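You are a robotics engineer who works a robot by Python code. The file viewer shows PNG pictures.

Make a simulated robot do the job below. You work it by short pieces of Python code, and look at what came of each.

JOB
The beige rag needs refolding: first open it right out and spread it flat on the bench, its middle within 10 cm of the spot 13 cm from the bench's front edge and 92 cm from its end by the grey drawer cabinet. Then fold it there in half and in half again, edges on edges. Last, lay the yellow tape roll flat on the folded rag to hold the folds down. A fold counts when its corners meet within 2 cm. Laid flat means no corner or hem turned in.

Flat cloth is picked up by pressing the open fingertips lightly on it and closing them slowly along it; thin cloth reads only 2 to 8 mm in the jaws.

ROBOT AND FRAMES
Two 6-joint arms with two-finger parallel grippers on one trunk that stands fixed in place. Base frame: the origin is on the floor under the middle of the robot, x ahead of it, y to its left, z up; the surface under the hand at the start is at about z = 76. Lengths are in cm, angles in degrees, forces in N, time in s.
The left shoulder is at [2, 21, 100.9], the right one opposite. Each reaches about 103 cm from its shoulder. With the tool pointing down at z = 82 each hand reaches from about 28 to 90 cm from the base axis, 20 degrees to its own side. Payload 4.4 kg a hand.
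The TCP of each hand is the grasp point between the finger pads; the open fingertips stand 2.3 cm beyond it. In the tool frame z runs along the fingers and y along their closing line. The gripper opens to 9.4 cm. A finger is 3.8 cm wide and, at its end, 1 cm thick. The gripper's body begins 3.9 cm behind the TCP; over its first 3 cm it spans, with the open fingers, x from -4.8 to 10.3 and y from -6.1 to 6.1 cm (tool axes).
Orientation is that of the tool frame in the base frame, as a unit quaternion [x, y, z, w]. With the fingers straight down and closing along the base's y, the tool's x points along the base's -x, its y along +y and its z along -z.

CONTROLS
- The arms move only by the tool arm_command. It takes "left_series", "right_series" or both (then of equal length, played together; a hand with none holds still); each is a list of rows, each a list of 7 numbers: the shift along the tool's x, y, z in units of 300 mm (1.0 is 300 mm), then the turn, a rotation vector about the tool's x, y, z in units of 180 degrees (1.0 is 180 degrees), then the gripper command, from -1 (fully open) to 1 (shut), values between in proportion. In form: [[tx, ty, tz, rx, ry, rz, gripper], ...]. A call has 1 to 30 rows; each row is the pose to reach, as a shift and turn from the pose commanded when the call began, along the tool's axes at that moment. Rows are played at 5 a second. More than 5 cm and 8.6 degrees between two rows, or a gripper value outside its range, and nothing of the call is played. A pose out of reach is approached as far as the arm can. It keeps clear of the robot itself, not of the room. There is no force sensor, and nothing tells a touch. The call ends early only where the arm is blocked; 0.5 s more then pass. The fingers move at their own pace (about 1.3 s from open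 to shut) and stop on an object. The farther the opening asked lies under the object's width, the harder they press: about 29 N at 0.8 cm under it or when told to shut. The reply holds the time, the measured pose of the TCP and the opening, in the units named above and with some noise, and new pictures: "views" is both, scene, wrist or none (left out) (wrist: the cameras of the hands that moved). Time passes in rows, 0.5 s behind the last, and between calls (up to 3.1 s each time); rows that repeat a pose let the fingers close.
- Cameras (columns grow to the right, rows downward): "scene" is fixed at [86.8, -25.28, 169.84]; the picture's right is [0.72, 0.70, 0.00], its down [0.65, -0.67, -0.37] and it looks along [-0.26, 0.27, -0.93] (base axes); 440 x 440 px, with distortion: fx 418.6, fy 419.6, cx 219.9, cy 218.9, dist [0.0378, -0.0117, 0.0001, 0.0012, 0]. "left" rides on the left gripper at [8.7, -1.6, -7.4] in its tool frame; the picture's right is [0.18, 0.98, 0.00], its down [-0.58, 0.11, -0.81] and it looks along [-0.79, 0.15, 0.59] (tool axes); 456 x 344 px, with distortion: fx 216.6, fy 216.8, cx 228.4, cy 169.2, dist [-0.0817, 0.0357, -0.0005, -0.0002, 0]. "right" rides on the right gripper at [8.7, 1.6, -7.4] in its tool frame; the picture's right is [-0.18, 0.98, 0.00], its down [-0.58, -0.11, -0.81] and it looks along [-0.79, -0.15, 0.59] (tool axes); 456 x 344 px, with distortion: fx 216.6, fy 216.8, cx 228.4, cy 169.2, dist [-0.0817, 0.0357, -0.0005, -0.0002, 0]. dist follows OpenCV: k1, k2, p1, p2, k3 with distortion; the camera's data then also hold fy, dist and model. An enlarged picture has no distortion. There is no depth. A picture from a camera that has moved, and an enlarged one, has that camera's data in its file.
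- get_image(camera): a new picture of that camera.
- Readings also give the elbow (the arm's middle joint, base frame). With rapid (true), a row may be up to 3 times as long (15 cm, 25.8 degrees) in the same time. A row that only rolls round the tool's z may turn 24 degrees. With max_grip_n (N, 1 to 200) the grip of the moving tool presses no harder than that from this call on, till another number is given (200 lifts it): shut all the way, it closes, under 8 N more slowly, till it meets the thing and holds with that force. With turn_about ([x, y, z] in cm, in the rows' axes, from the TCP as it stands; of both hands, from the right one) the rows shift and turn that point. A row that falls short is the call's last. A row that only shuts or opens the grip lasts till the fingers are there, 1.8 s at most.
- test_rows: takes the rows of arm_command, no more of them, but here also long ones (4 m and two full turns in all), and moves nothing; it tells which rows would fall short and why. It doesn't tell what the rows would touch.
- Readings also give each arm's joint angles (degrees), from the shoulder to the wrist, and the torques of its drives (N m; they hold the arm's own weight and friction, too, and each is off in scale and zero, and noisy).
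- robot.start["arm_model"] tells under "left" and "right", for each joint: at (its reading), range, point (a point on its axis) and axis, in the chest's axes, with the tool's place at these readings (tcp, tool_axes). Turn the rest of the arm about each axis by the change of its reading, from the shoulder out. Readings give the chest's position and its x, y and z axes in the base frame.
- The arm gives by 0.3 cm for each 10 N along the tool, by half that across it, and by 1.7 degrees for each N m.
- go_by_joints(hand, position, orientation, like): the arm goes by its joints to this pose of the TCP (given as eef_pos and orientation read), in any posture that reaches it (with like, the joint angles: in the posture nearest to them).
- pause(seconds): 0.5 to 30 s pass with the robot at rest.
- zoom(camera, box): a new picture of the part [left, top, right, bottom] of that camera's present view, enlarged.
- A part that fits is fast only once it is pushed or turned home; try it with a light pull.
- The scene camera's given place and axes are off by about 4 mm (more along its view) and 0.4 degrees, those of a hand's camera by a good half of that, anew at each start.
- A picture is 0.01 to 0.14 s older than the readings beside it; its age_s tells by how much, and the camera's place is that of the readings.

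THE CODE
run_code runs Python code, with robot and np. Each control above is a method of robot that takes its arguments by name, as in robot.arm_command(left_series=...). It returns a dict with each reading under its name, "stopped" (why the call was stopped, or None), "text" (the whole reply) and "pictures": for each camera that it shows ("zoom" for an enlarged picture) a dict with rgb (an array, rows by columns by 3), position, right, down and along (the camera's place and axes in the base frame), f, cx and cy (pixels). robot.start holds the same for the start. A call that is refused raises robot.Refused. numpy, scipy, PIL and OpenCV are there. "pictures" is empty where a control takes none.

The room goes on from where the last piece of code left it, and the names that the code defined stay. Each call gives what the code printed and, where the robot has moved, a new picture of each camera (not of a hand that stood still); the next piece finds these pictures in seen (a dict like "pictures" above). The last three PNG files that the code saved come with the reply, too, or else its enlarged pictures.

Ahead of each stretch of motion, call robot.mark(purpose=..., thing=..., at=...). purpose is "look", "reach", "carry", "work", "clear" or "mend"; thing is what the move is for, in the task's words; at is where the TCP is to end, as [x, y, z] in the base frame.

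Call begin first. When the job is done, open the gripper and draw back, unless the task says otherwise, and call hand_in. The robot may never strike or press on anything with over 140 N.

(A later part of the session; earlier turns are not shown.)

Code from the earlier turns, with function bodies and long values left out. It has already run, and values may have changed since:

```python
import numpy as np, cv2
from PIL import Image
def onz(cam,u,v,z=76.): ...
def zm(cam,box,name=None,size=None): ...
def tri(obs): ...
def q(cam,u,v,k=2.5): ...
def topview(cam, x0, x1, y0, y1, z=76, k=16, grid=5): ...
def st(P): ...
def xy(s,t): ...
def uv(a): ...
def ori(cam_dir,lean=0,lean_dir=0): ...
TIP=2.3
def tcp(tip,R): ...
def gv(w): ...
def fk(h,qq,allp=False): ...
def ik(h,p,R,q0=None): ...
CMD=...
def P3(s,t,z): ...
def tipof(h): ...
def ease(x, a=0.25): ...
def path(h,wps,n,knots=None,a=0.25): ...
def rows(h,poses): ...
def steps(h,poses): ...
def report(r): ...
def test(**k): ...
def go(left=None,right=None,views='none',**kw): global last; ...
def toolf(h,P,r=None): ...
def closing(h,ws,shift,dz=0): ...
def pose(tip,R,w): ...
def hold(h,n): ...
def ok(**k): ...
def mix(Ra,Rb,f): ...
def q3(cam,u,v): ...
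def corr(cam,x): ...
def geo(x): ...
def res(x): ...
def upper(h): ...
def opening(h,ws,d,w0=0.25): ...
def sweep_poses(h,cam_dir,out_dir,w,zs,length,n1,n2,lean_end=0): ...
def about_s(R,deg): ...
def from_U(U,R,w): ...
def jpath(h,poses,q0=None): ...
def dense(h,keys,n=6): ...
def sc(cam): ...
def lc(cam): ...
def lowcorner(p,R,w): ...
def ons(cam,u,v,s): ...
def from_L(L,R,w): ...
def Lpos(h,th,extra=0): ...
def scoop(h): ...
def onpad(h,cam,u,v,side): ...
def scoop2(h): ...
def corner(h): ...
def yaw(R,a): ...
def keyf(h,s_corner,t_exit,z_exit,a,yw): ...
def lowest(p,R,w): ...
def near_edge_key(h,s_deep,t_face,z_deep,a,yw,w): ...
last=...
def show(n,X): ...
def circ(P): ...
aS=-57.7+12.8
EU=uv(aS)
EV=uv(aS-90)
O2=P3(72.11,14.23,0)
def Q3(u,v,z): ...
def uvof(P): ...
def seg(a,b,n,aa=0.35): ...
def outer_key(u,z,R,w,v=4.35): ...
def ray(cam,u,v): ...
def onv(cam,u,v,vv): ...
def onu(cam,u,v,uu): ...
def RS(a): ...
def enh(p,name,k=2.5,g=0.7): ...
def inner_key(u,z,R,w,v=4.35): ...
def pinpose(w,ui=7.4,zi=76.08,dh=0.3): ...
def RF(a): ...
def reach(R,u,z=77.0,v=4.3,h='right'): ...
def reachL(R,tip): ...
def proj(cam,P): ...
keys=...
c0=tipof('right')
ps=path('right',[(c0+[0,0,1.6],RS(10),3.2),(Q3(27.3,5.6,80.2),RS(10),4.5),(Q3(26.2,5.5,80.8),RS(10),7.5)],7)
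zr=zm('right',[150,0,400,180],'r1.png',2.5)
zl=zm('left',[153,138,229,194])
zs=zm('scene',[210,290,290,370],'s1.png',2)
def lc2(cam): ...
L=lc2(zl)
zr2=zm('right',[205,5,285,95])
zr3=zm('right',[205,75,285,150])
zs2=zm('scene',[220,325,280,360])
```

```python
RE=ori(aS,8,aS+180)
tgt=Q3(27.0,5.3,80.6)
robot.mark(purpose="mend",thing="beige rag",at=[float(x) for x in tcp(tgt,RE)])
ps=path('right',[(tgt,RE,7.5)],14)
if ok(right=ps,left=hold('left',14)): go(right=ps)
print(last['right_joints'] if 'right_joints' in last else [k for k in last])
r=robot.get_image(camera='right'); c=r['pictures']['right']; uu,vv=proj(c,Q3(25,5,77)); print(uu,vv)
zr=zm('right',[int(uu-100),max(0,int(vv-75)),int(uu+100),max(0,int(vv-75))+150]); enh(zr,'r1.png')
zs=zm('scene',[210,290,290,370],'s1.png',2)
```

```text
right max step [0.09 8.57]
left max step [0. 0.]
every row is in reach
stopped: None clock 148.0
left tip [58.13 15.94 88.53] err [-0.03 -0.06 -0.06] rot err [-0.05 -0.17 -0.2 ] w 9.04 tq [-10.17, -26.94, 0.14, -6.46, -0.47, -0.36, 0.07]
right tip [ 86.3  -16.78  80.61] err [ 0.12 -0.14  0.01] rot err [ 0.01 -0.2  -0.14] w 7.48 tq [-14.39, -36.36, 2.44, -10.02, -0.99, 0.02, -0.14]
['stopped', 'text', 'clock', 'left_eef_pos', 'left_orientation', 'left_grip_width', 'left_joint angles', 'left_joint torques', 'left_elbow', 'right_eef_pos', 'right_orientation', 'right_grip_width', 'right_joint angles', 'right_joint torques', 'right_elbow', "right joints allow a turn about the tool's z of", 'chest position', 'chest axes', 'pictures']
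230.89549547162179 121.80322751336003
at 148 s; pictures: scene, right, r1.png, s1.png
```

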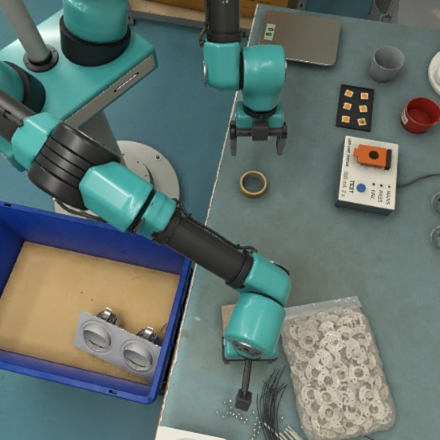

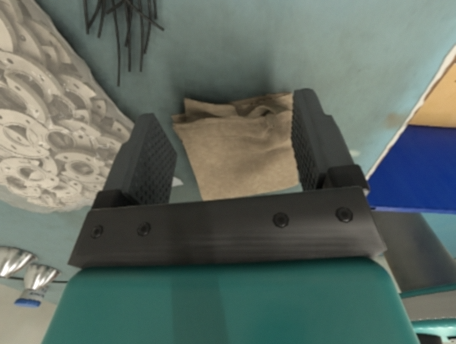

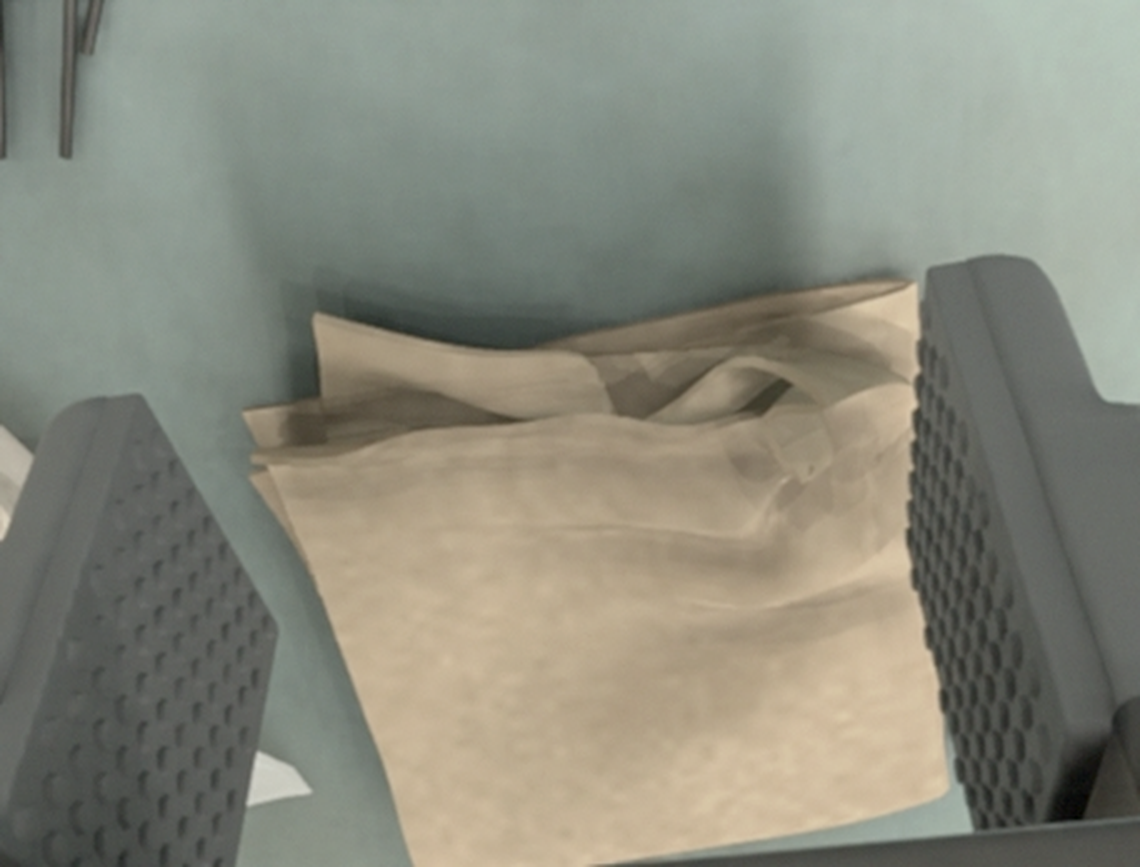

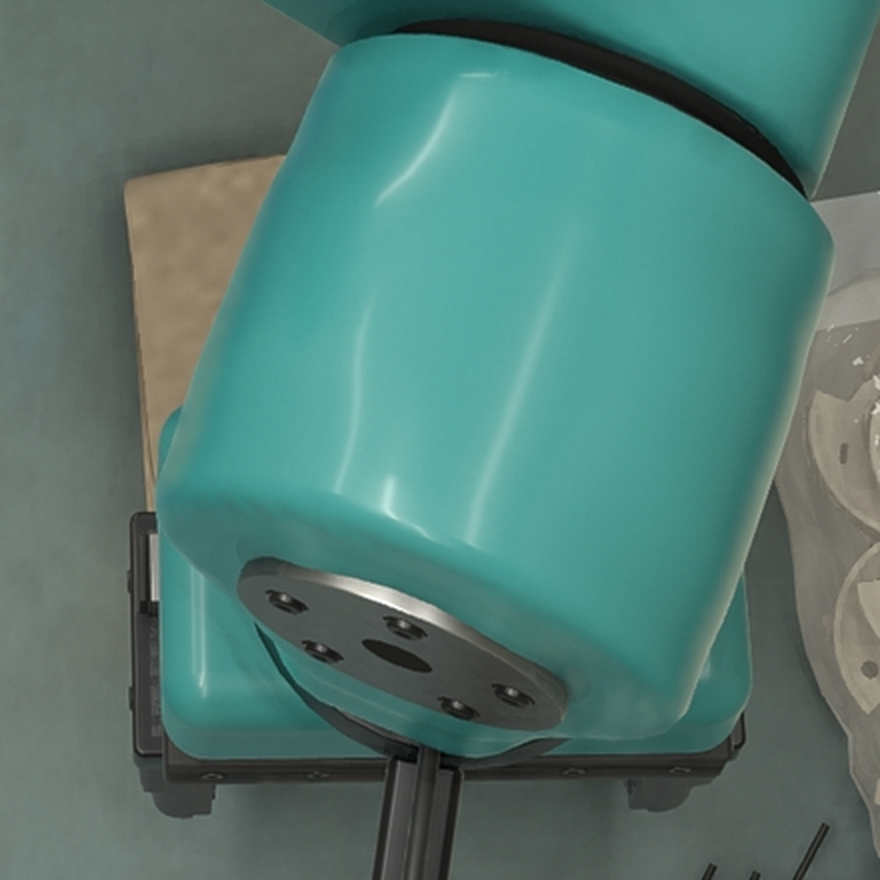

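```python
def enh2(p,name,k=2.5,rot=True,lo=2,hi=99.5):
    im=np.asarray(p['rgb']).astype(float); a,b=np.percentile(im.mean(2),[lo,hi]); im=np.clip((im-a*0.7)/(b*1.05-a*0.7),0,1)**0.85*255
    I=Image.fromarray(im.astype(np.uint8)).resize((int(im.shape[1]*k),int(im.shape[0]*k)),Image.LANCZOS)
    (I.rotate(180) if rot else I).save(name)
za=zm('right',[225,85,300,142]); enh2(za,'r2.png')
zb=zm('right',[165,85,245,145]); enh2(zb,'r3.png')
print(last["right joints allow a turn about the tool's z of"],last['right_joint angles'])
```

```text
[280.0, -50.0] [-8.2, 74.2, 0.0, 44.9, -30.1, 62.0, -113.1]
at 148 s; pictures: r2.png, r3.png
```

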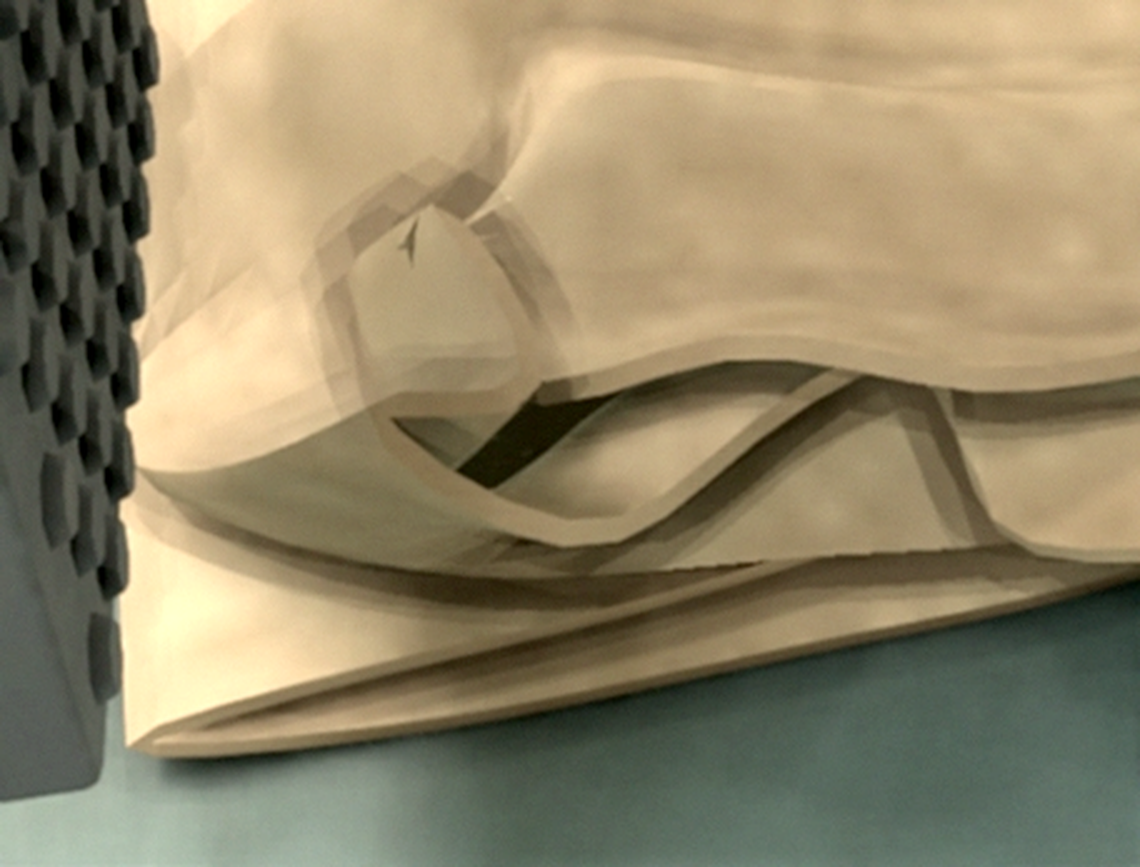

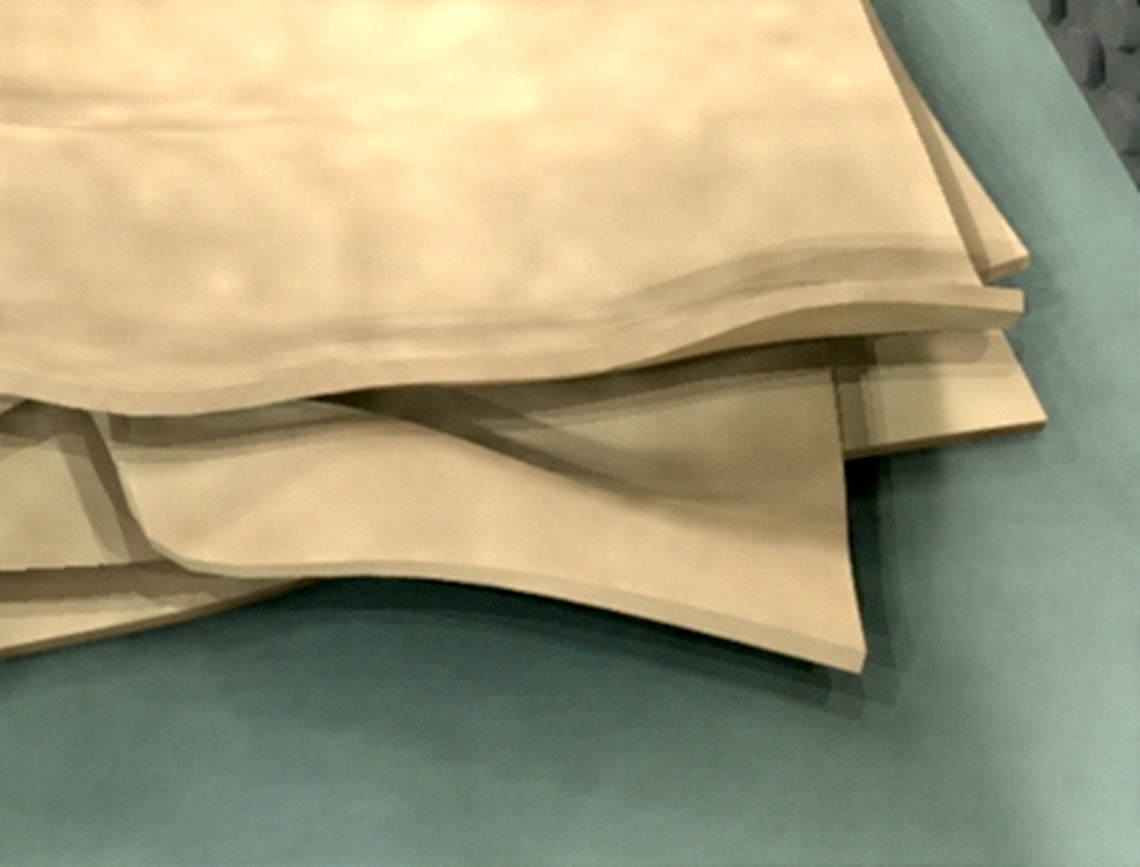

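```python
def two(A,B,lean=3):
    "A,B: inner (-x) corners of the pad edges of the far and near finger"
    A=np.array(A);B=np.array(B); y=(B-A); w=np.linalg.norm(y); y=y/w
    x=np.cross(y,[0,0,-1.]); x/=np.linalg.norm(x); z=np.cross(x,y)
    a=np.radians(lean); x2=x*np.cos(a)-z*np.sin(a); z2=np.cross(x2,y)
    R=np.c_[x2,y,z2]; return pose((A+B)/2+1.9*x2,R,w)
Bn=lambda z: Q3(26.75,10.6,z)
ps=[two(Q3(26.0,2.6,79.5),Q3(26.1,10.0,79.6),6),two(Q3(26.35,3.3,78.4),Q3(26.55,10.4,78.55),4),two(Q3(26.5,3.65,77.4),Bn(77.6)),two(Q3(26.5,3.7,76.6),Bn(76.85)),two(Q3(26.45,3.7,76.1),Bn(76.35)),two(Q3(26.45,3.7,75.98),Bn(76.25))]
ps+=[two(Q3(26.45-0.05*i,3.7-0.4*i,75.98),Bn(76.25)) for i in range(1,6)]
ps=[(p,R,round(w,2)) for p,R,w in ps]
w0=ps[2][2]; ps=[(p,R,(w0 if i in(1,2,3,4,5) else 7.5 if i==0 else w)) for i,(p,R,w) in enumerate(ps)]
print([p[2] for p in ps], ps[5][1][:,0]@EU, ps[5][1][:,2])
robot.mark(purpose="mend",thing="beige rag",at=[float(x) for x in ps[-1][0]])
if ok(right=ps): go(right=ps)
zr=zm('right',[140,40,340,190]); enh2(zr,'r1.png')
zl=zm('left',[153,138,229,194]); enh2(zl,'l1.png')
```

```text
[7.5, np.float64(6.96), np.float64(6.96), np.float64(6.96), np.float64(6.96), np.float64(6.96), np.float64(7.31), np.float64(7.72), np.float64(8.12), np.float64(8.52), np.float64(8.92)] 0.9975981820674475 [ 0.01 -0.06 -1.  ]
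right max step [1.62 2.28]
every row is in reach
stopped: None clock 150.7
left tip [58.13 15.94 88.54] err [-0.03 -0.06 -0.05] rot err [-0.05 -0.17 -0.2 ] w 9.04 tq [-10.11, -26.31, 0.28, -6.29, -0.51, -0.35, 0.06]
right tip [ 86.76 -18.14  76.4 ] err [ 0.12 -0.02  0.19] rot err [ 0.07 -0.25  0.07] w 8.93 tq [-13.02, -34.14, 1.96, -8.77, -0.86, 0.12, -0.21]
at 151 s; pictures: scene, right, r1.png, l1.png
```

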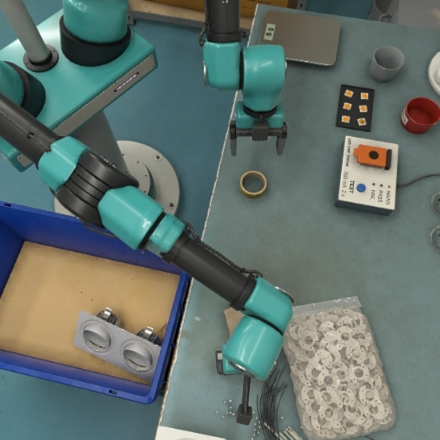

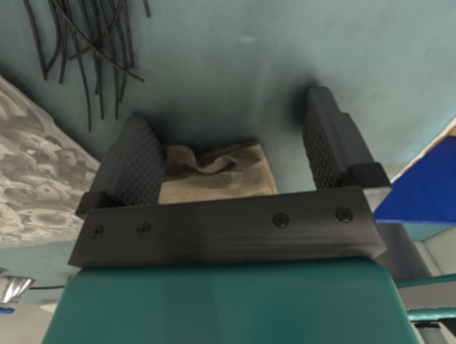

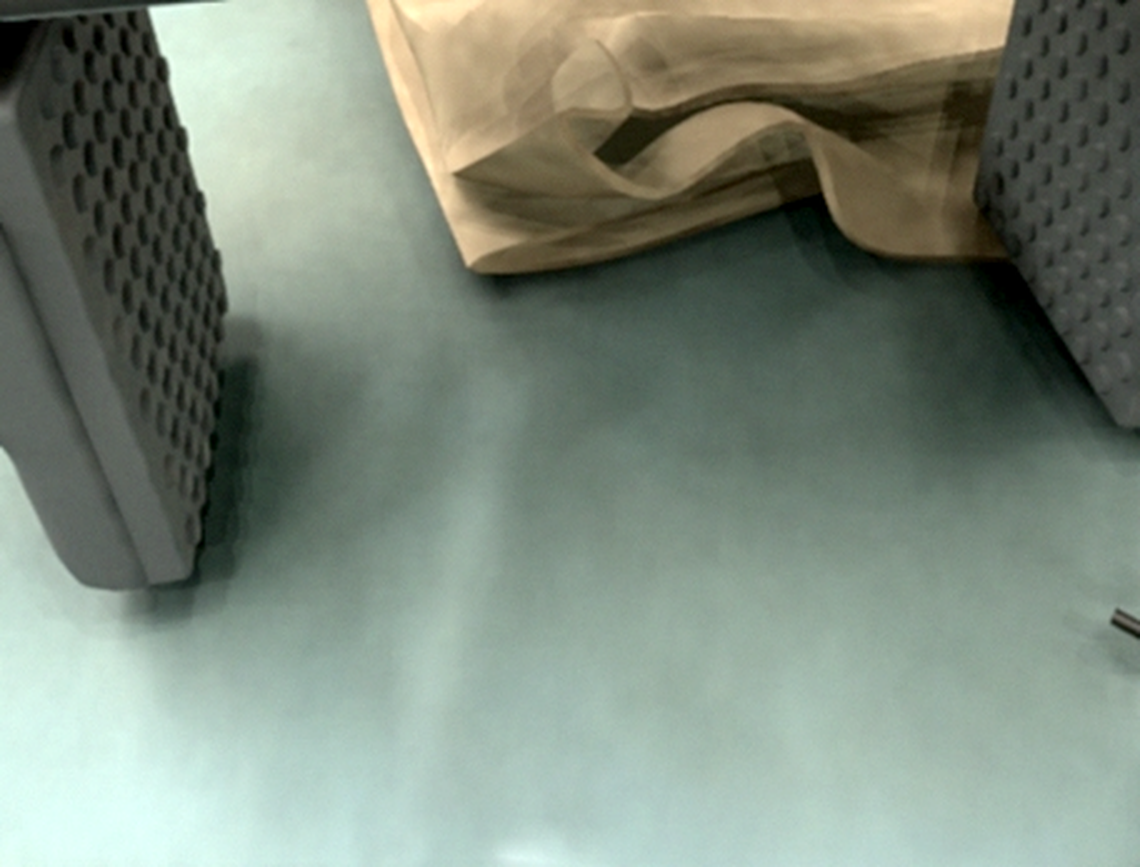

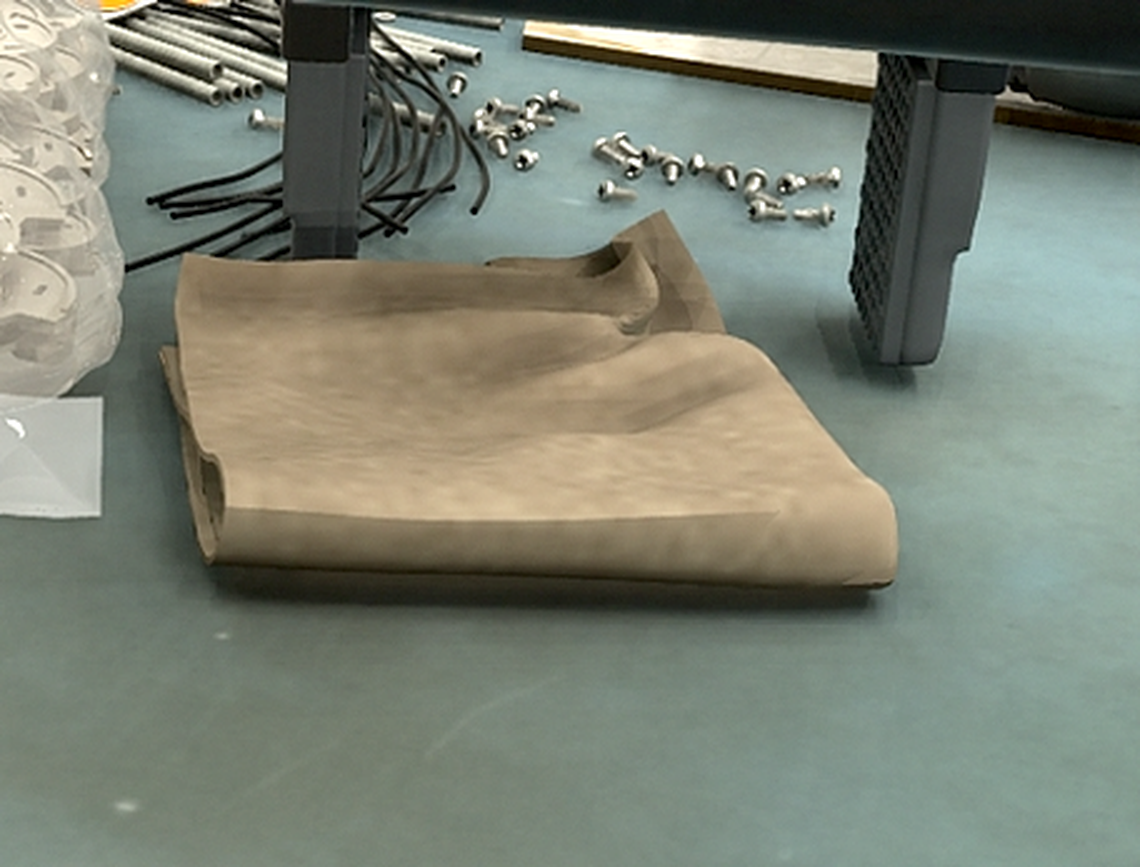

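```python
def qr(cam,x,y,k=2.5):
    H,Wd=cam['rgb'].shape[:2]; return q(cam,int(Wd*k)-1-x,int(H*k)-1-y,k)
L=lc2(zl)
def T(nm,a,b):
    X,e=tri([qr(L,*a),qr(zr,*b)]); print(nm,np.round(uvof(X),2),round(X[2]-75.97,2),e); return X
T('gusset inner peak',(665,208),(563,113))
T('outer gusset corner',(612,240),(600,38))
T('bay top',(490,262),(800,120))
T('rim',(725,330),(455,172))
print('base near',np.round(uvof(onz(*qr(zr,472,268),76.2)),2))
print('base far',np.round(uvof(onz(*qr(L,160,347),76.1)),2))
for p in [(640,196),(880,256),(1005,260),(985,215)]:
    print(p,[np.round(uvof(onz(*qr(zr,*p),z)),2) for z in (76.15,76.6,77.1)])
print('fold',[np.round(uvof(onz(*qr(L,*p),76.3)),2) for p in [(212,565),(880,588)]])
print('bag',[np.round(uvof(onz(*qr(L,*p),76.1)),2) for p in [(103,515),(103,398)]])
```

```text
gusset inner peak [26.96  6.54] 2.69 [0.13, 0.13]
outer gusset corner [25.45  5.83] 2.52 [0.05, 0.05]
bay top [26.25  3.74] 1.68 [0.09, 0.09]
rim [25.82  7.78] 1.0 [0.07, 0.07]
base near [26.69  7.6 ]
base far [24.54 -1.55]
(640, 196) [array([25.67,  5.47]), array([26.15,  5.52]), array([26.68,  5.58])]
(880, 256) [array([27.1 ,  2.75]), array([27.51,  2.92]), array([27.97,  3.12])]
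(1005, 260) [array([27.36,  1.3 ]), array([27.76,  1.54]), array([28.21,  1.8 ])]
(985, 215) [array([26.59,  1.27]), array([27.02,  1.51]), array([27.51,  1.77])]
fold [array([15.43,  0.37]), array([17.27,  9.84])]
bag [array([17.21, -1.46]), array([21.92, -2.15])]
at 151 s; pictures: none, as the robot has not moved
```

```python
def lpin(u,v,z,lean,rot=11,w=5.0):
    "left hand, lower fingertip corners on the line through (u,v,z); closing line along the packet's fold"
    cd=aS+180+rot; R=ori(cd,lean,cd); return pose(Q3(u,v,z)-1.9*R[:,0],R,w)
for lean in (15,20,25,28):
    for u in (17.5,19,20.5):
        t=robot.test_rows(left_series=rows('left',[lpin(u,4.4,76.6,lean)]),right_series=rows('right',hold('right',1)))['text']
        print(lean,u,t[:160])
print(np.round(uv(aS+180+11),2),np.round(uvof(O2+uv(aS+11)),2))
```

```text
15 17.5 left hand would fall short: row 1 (row 1: the arm would meet the other arm; short by 9.3 cm and 2.0 degrees; no clear posture reaches the last pose from here; i
15 19 left hand would fall short: row 1 (row 1: the arm would meet the other arm; short by 10.8 cm and 3.0 degrees; no clear posture reaches the last pose from here; 
15 20.5 left hand would fall short: row 1 (row 1: the arm would meet the other arm; short by 12.3 cm and 4.0 degrees; no clear posture reaches the last pose from here; 
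20 17.5 left hand would fall short: row 1 (row 1: the arm would meet the other arm; short by 7.5 cm and 3.0 degrees; no clear posture reaches the last pose from here; i
20 19 left hand would fall short: row 1 (row 1: the arm would meet the other arm; short by 9.3 cm and 3.0 degrees; no clear posture reaches the last pose from here; i
20 20.5 left hand would fall short: row 1 (row 1: the arm would meet the other arm; short by 10.9 cm and 3.0 degrees; no clear posture reaches the last pose from here; 
25 17.5 left hand would fall short: row 1 (row 1: the arm would meet the other arm; short by 5.4 cm and 2.0 degrees; no clear posture reaches the last pose from here; i
25 19 left hand would fall short: row 1 (row 1: the arm would meet the other arm; short by 7.3 cm and 3.0 degrees; no clear posture reaches the last pose from here; i
25 20.5 left hand would fall short: row 1 (row 1: the arm would meet the other arm; short by 9.1 cm and 4.0 degrees; no clear posture reaches the last pose from here; i
28 17.5 left hand would fall short: row 1 (row 1: the arm would meet the other arm; short by 3.5 cm and 2.0 degrees; no clear posture reaches the last pose from here; i
28 19 left hand would fall short: row 1 (row 1: the arm would meet the other arm; short by 5.8 cm and 2.0 degrees; no clear posture reaches the last pose from here; i
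28 20.5 left hand would fall short: row 1 (row 1: the arm would meet the other arm; short by 7.9 cm and 3.0 degrees; no clear posture reaches the last pose from here; i
[-0.83  0.56  0.  ] [ 0.98 -0.19]
at 151 s; pictures: scene
```

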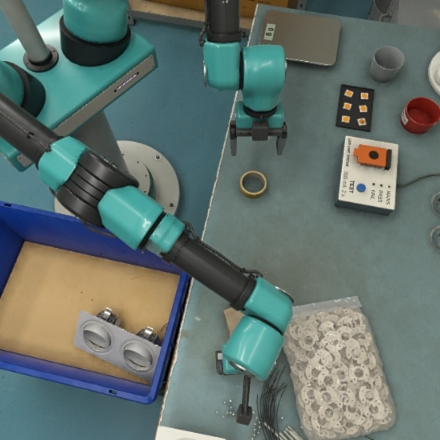

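```python
robot.mark(purpose="mend",thing="beige rag",at=[float(x) for x in tcp(Q3(15.0,7.3,76.45),ori(aS))])
c0=tipof('right'); R0c=CMD['right']['R']; w0=CMD['right']['w']
ps=path('right',[(c0+[0,0,2.0]-0.1*EU,R0c,w0),(Q3(25.5,5.3,80.0),ori(aS+8,2,aS+180),7.0),(Q3(21.2,4.2,79.0),ori(aS+11),3.5),(Q3(20.6,4.15,76.9),ori(aS+11.5),3.5),(Q3(20.6,4.15,76.45),ori(aS+11.5),3.5)],13,knots=[0.18,0.42,0.72,0.92,1.0])
if ok(right=ps,left=hold('left',len(ps))): go(right=ps)
zl=zm('left',[153,138,229,194]); enh2(zl,'l1.png')
zr=zm('right',[140,0,340,150]); enh2(zr,'r1.png')
```

```text
right max step [1.78 2.04]
left max step [0. 0.]
every row is in reach
stopped: None clock 153.7
left tip [58.13 15.94 88.53] err [-0.03 -0.06 -0.06] rot err [-0.05 -0.17 -0.2 ] w 9.04 tq [-9.83, -26.85, 0.22, -6.91, -0.55, -0.37, 0.09]
right tip [ 82.57 -11.36  76.36] err [ 0.1  -0.06 -0.09] rot err [ 0.08 -0.14 -0.21] w 3.44 tq [-13.26, -34.88, 2.55, -8.73, -0.74, -0.04, -0.18]
at 154 s; pictures: scene, right, l1.png, r1.png
```

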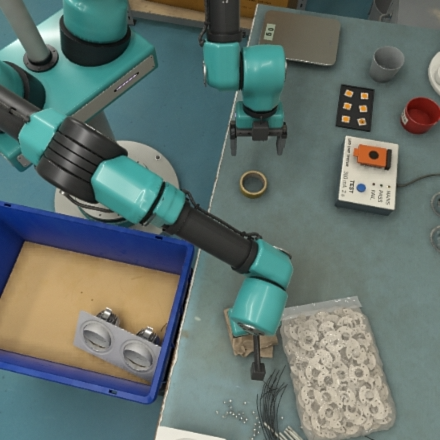

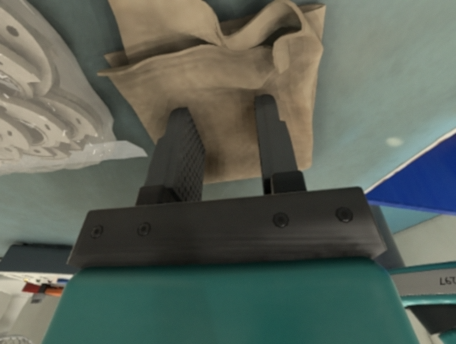

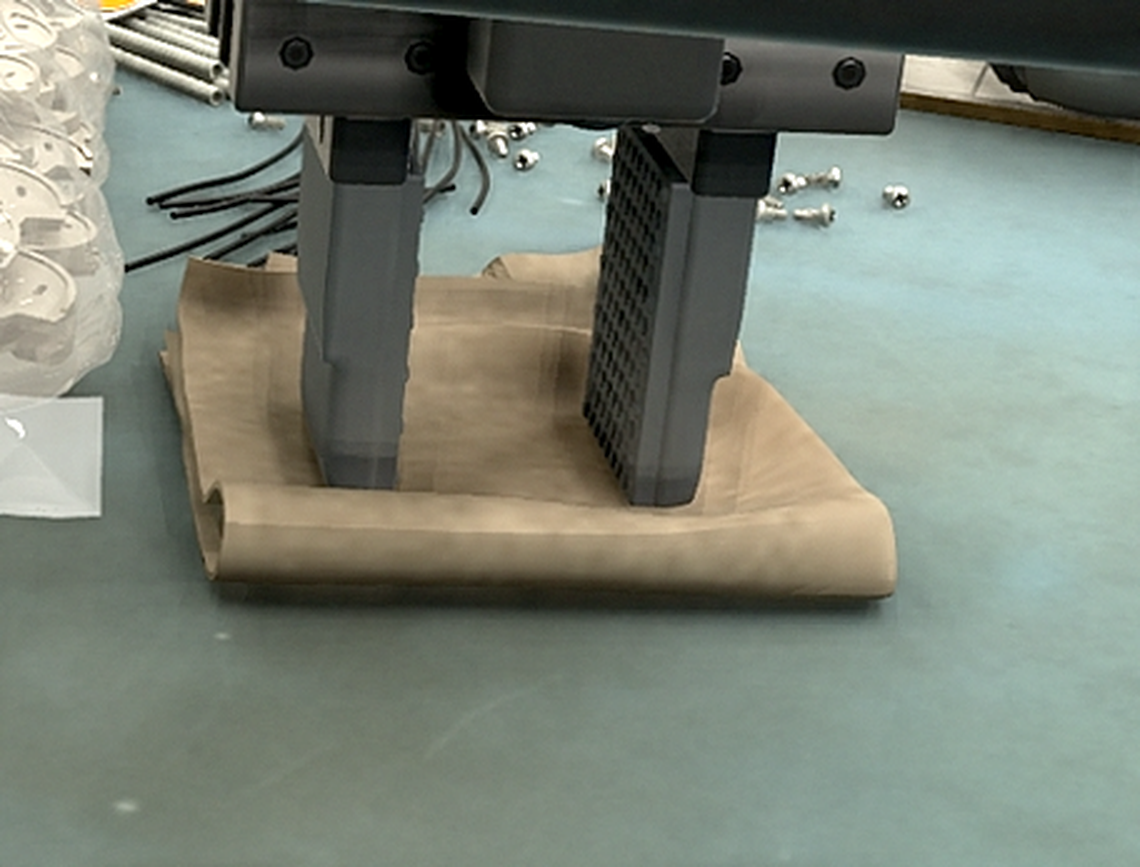

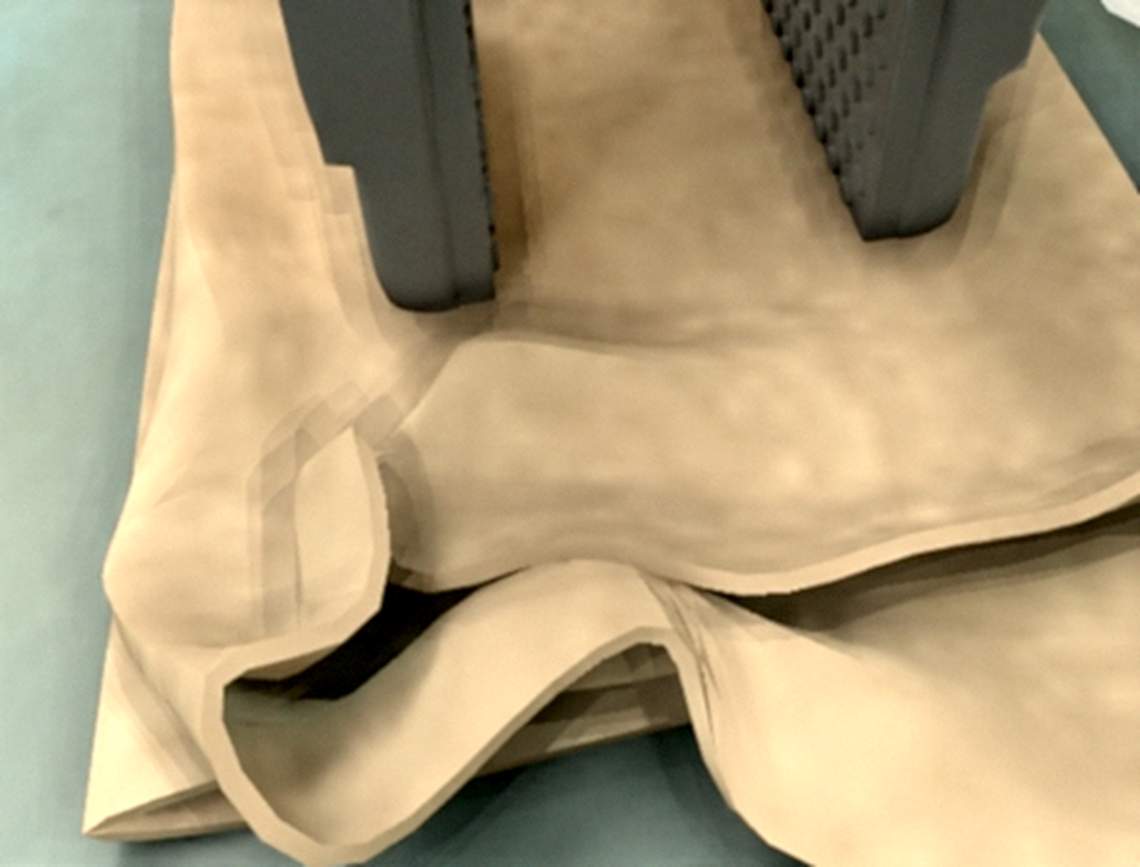

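```python
ps=path('right',[(Q3(20.55,4.2,76.28),ori(aS+11.5),3.5),(Q3(15.0,7.3,76.28),ori(aS),3.5)],10,knots=[0.1,1.0])
if ok(right=ps,left=hold('left',len(ps))): go(right=ps)
zl=zm('left',[140,125,226,189]); enh2(zl,'l1.png')
zr=zm('right',[100,0,340,180]); enh2(zr,'r1.png')
zs=zm('scene',[195,280,285,370],'s1.png',2)
```

```text
right max step [1.36 1.7 ]
left max step [0. 0.]
every row is in reach
stopped: None clock 156.0
left tip [58.13 15.94 88.53] err [-0.03 -0.06 -0.06] rot err [-0.05 -0.17 -0.2 ] w 9.04 tq [-10.19, -27.13, 0.26, -6.32, -0.61, -0.35, 0.12]
right tip [76.5  -9.65 76.48] err [ 0.21 -0.08  0.2 ] rot err [ 0.14 -0.55  0.23] w 3.44 tq [-12.67, -29.81, 2.58, -7.11, -0.27, 0.36, -0.24]
at 156 s; pictures: scene, right, l1.png, r1.png, s1.png
```

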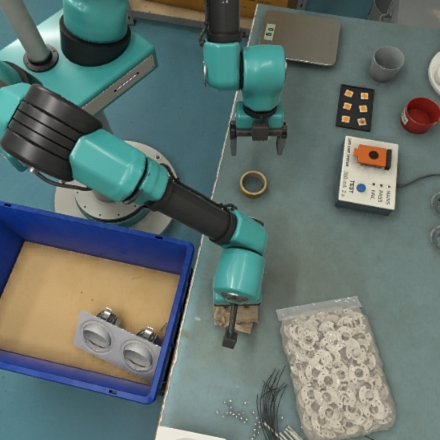

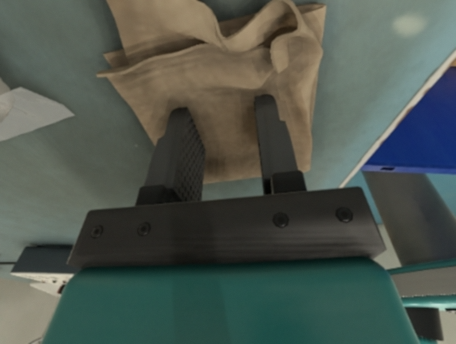

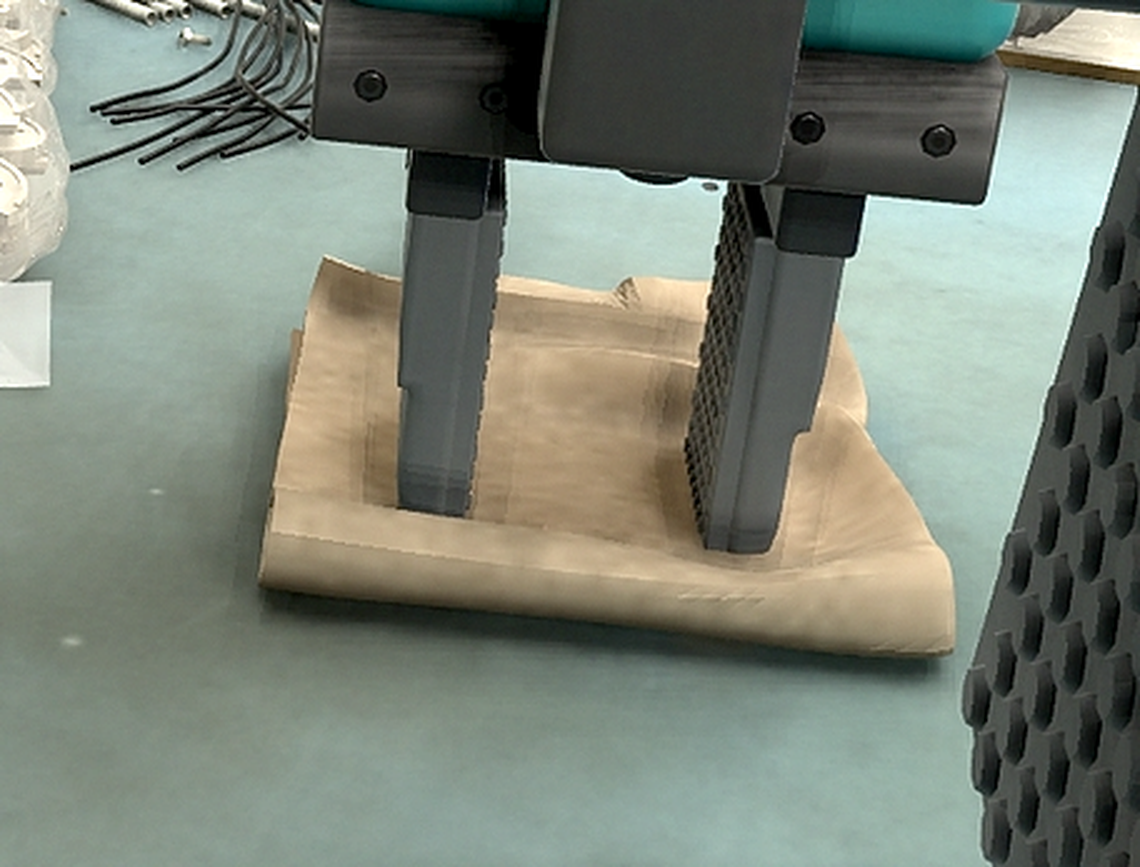

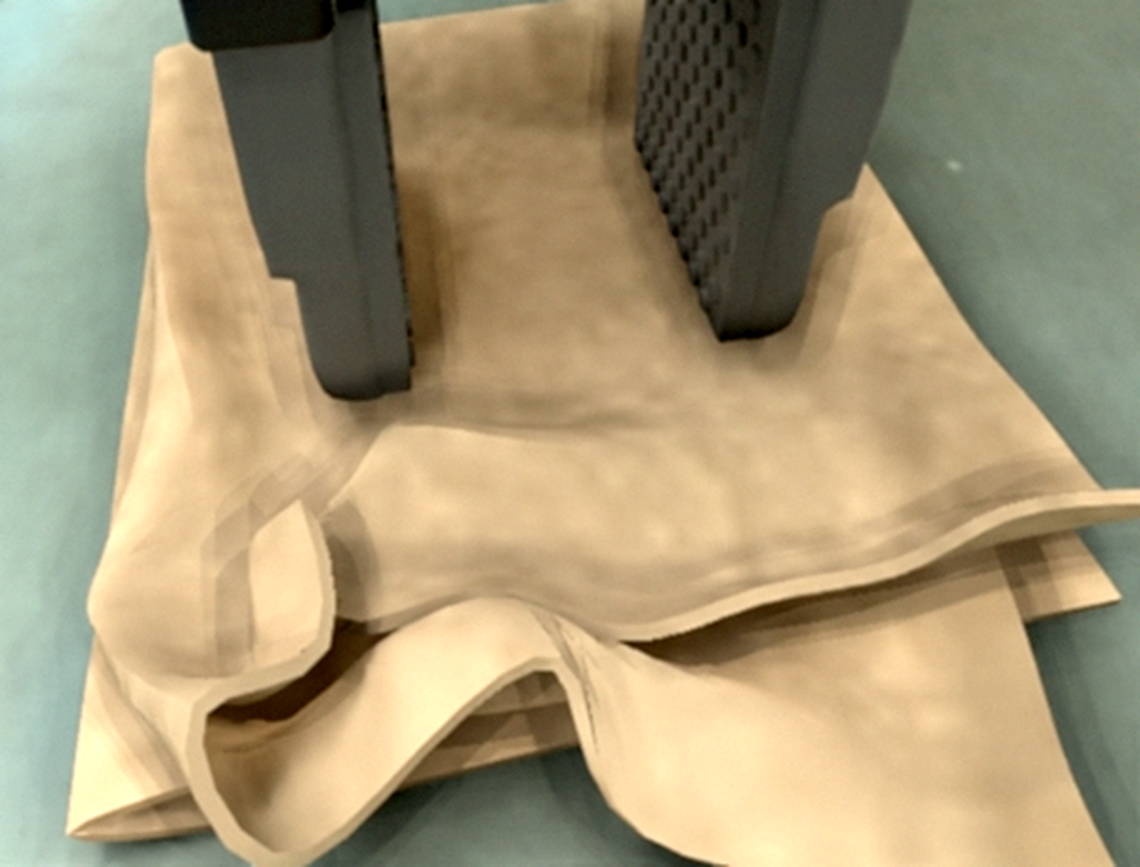

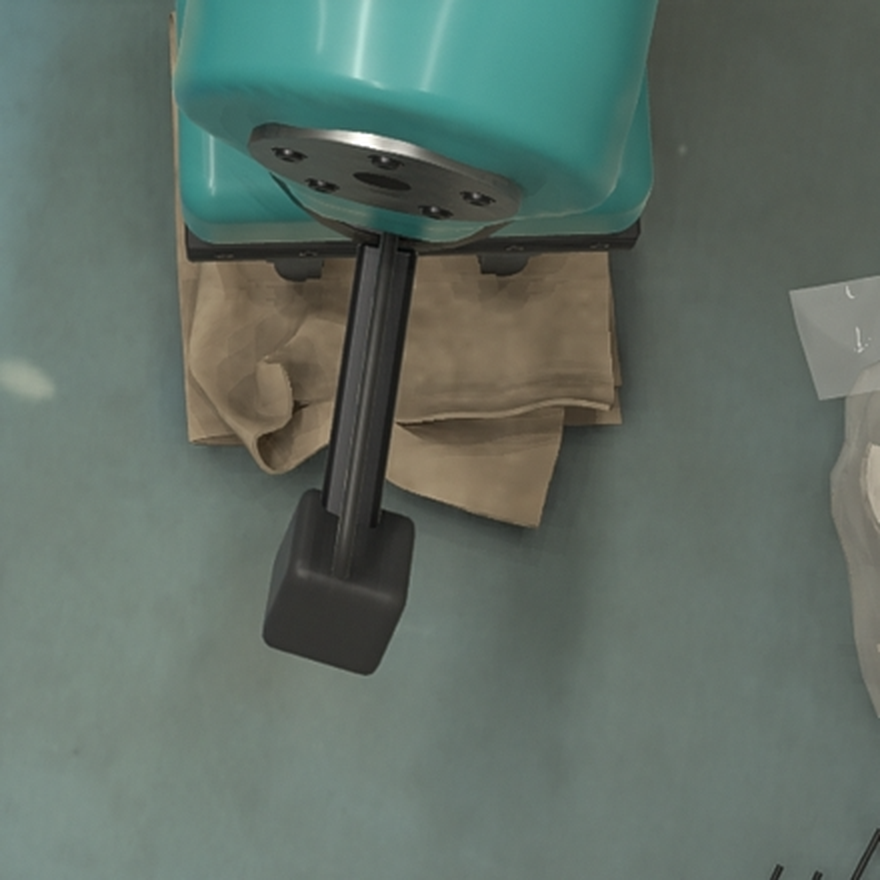

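```python
S=sc(zs)
def T2(nm,a,b):
    X,e=tri([q(S,*a,k=2),qr(zr,*b)]); print(nm,np.round(uvof(X),2),round(X[2]-75.97,2),e); return X
T2('base near',(190,442),(68,833))
T2('base far',(621,423),(1120,600))
T2('peak',(258,440),(205,712))
T2('outer gusset corner',(275,362),(302,500))
T2('panel corner',(293,418),(330,635))
T2('low',(277,472),(275,872))
T2('rim',(190,340),(90,595))
for nm,p,z in [('inner far',(540,527),76.6),('outer far',(613,407),77.5),('base top far',(620,386),76.25),('inner edge',(388,482),76.5),('inner side',(563,410),76.4),('outer edge',(400,422),77.0)]:
    print(nm,np.round(uvof(onz(*q(S,*p,k=2),z)),2))
print('wave top',[np.round(uvof(onz(*qr(zr,545,662),z)),2) for z in (77,77.5,78)])
```

```text
base near [20.66 11.9 ] 0.68 [0.09, 0.09]
base far [20.35  2.29] 0.24 [0.05, 0.05]
peak [21.02 10.38] 3.28 [0.08, 0.08]
outer gusset corner [19.25  9.94] 2.49 [0.11, 0.11]
panel corner [20.56  9.62] 3.05 [0.05, 0.05]
low [21.63 10.02] 2.45 [0.03, 0.03]
rim [18.52 12.01] 0.42 [0.11, 0.11]
inner far [22.68  4.21]
outer far [20.22  2.56]
base top far [19.58  2.26]
inner edge [21.65  7.55]
inner side [20.12  3.58]
outer edge [20.41  7.27]
wave top [array([20.17,  7.99]), array([20.37,  8.04]), array([20.56,  8.09])]
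at 156 s; pictures: none, as the robot has not moved
```

```python
def span(A,B):
    "A,B: middles of the two pad edges (A on the tool's -y side)"
    A=np.array(A);B=np.array(B); y=(B-A); w=np.linalg.norm(y); y=y/w
    x=np.cross(y,[0,0,-1.]); x/=np.linalg.norm(x); z=np.cross(x,y)
    return pose((A+B)/2,np.c_[x,y,z],round(float(w),2))
dg=np.array([np.cos(np.radians(52)),np.sin(np.radians(52))]); A0=np.array([15.7,5.1])
def diag(w,hB,lift=0):
    s=(hB-0.31)/(w+0.8); B=A0+dg*w
    return span(Q3(*A0,76.28+0.8*s+lift),Q3(*B,75.97+hB+lift))
p1=diag(3.5,0.9,1.4); p2=diag(3.5,1.05)
tp=lambda p:p[0]+TIP*p[1][:,2]
ps=path('right',[(tipof('right')+[0,0,1.3],CMD['right']['R'],3.5),(tp(p1),p1[1],3.5),(tp(p2),p2[1],3.5)],9,knots=[0.2,0.8,1.0])
ps+=[diag(w,h) for w,h in [(4.2,1.0),(4.9,0.95),(5.6,0.9),(6.3,0.8),(7.0,0.7),(7.7,0.6),(8.2,0.5)]]
robot.mark(purpose="mend",thing="beige rag",at=[float(x) for x in ps[-1][0]])
if ok(right=ps,left=hold('left',len(ps))): go(right=ps)
zl=zm('left',[140,125,226,189]); enh2(zl,'l1.png')
zr=zm('right',[130,0,400,200]); enh2(zr,'r1.png')
zs=zm('scene',[195,280,285,370],'s1.png',2)
```

```text
right max step [0.8  9.57]
left max step [0. 0.]
every row is in reach
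Traceback (most recent call last):
  File "code121", line 16, in <module>
    if ok(right=ps,left=hold('left',len(ps))): go(right=ps)
                                               ~~^^^^^^^^^^
  File "code9", line 43, in go
    r=robot.arm_command(views=views,**{h+'_series':rows(h,ps) for h,ps in k.items()},**kw)
Refused: row 4 steps farther than a row can; nothing moved
at 156 s; pictures: scene
```

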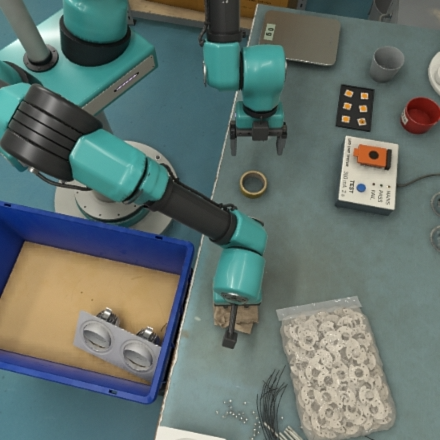

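```python
ps=path('right',[(tipof('right')+[0,0,1.3],CMD['right']['R'],3.5),(tp(p1),p1[1],3.5),(tp(p2),p2[1],3.5)],11,knots=[0.17,0.83,1.0])
ps+=[diag(w,h) for w,h in [(4.2,1.0),(4.9,0.95),(5.6,0.9),(6.3,0.8),(7.0,0.7),(7.7,0.6),(8.2,0.5)]]
if ok(right=ps,left=hold('left',len(ps))): go(right=ps)
zl=zm('left',[140,125,226,189]); enh2(zl,'l1.png')
zr=zm('right',[130,0,400,200]); enh2(zr,'r1.png')
zs=zm('scene',[195,280,285,370],'s1.png',2)
```

```text
right max step [0.67 7.12]
left max step [0. 0.]
every row is in reach
stopped: None clock 159.9
left tip [58.12 15.94 88.54] err [-0.04 -0.06 -0.05] rot err [-0.05 -0.17 -0.2 ] w 9.04 tq [-10.24, -27.09, 0.23, -6.58, -0.62, -0.36, 0.13]
right tip [ 77.85 -12.56  76.51] err [0.02 0.02 0.13] rot err [ 0.28 -0.21 -0.09] w 8.18 tq [-11.58, -31.2, 2.23, -7.35, -0.77, 0.2, -0.23]
at 160 s; pictures: scene, right, l1.png, r1.png, s1.png
```

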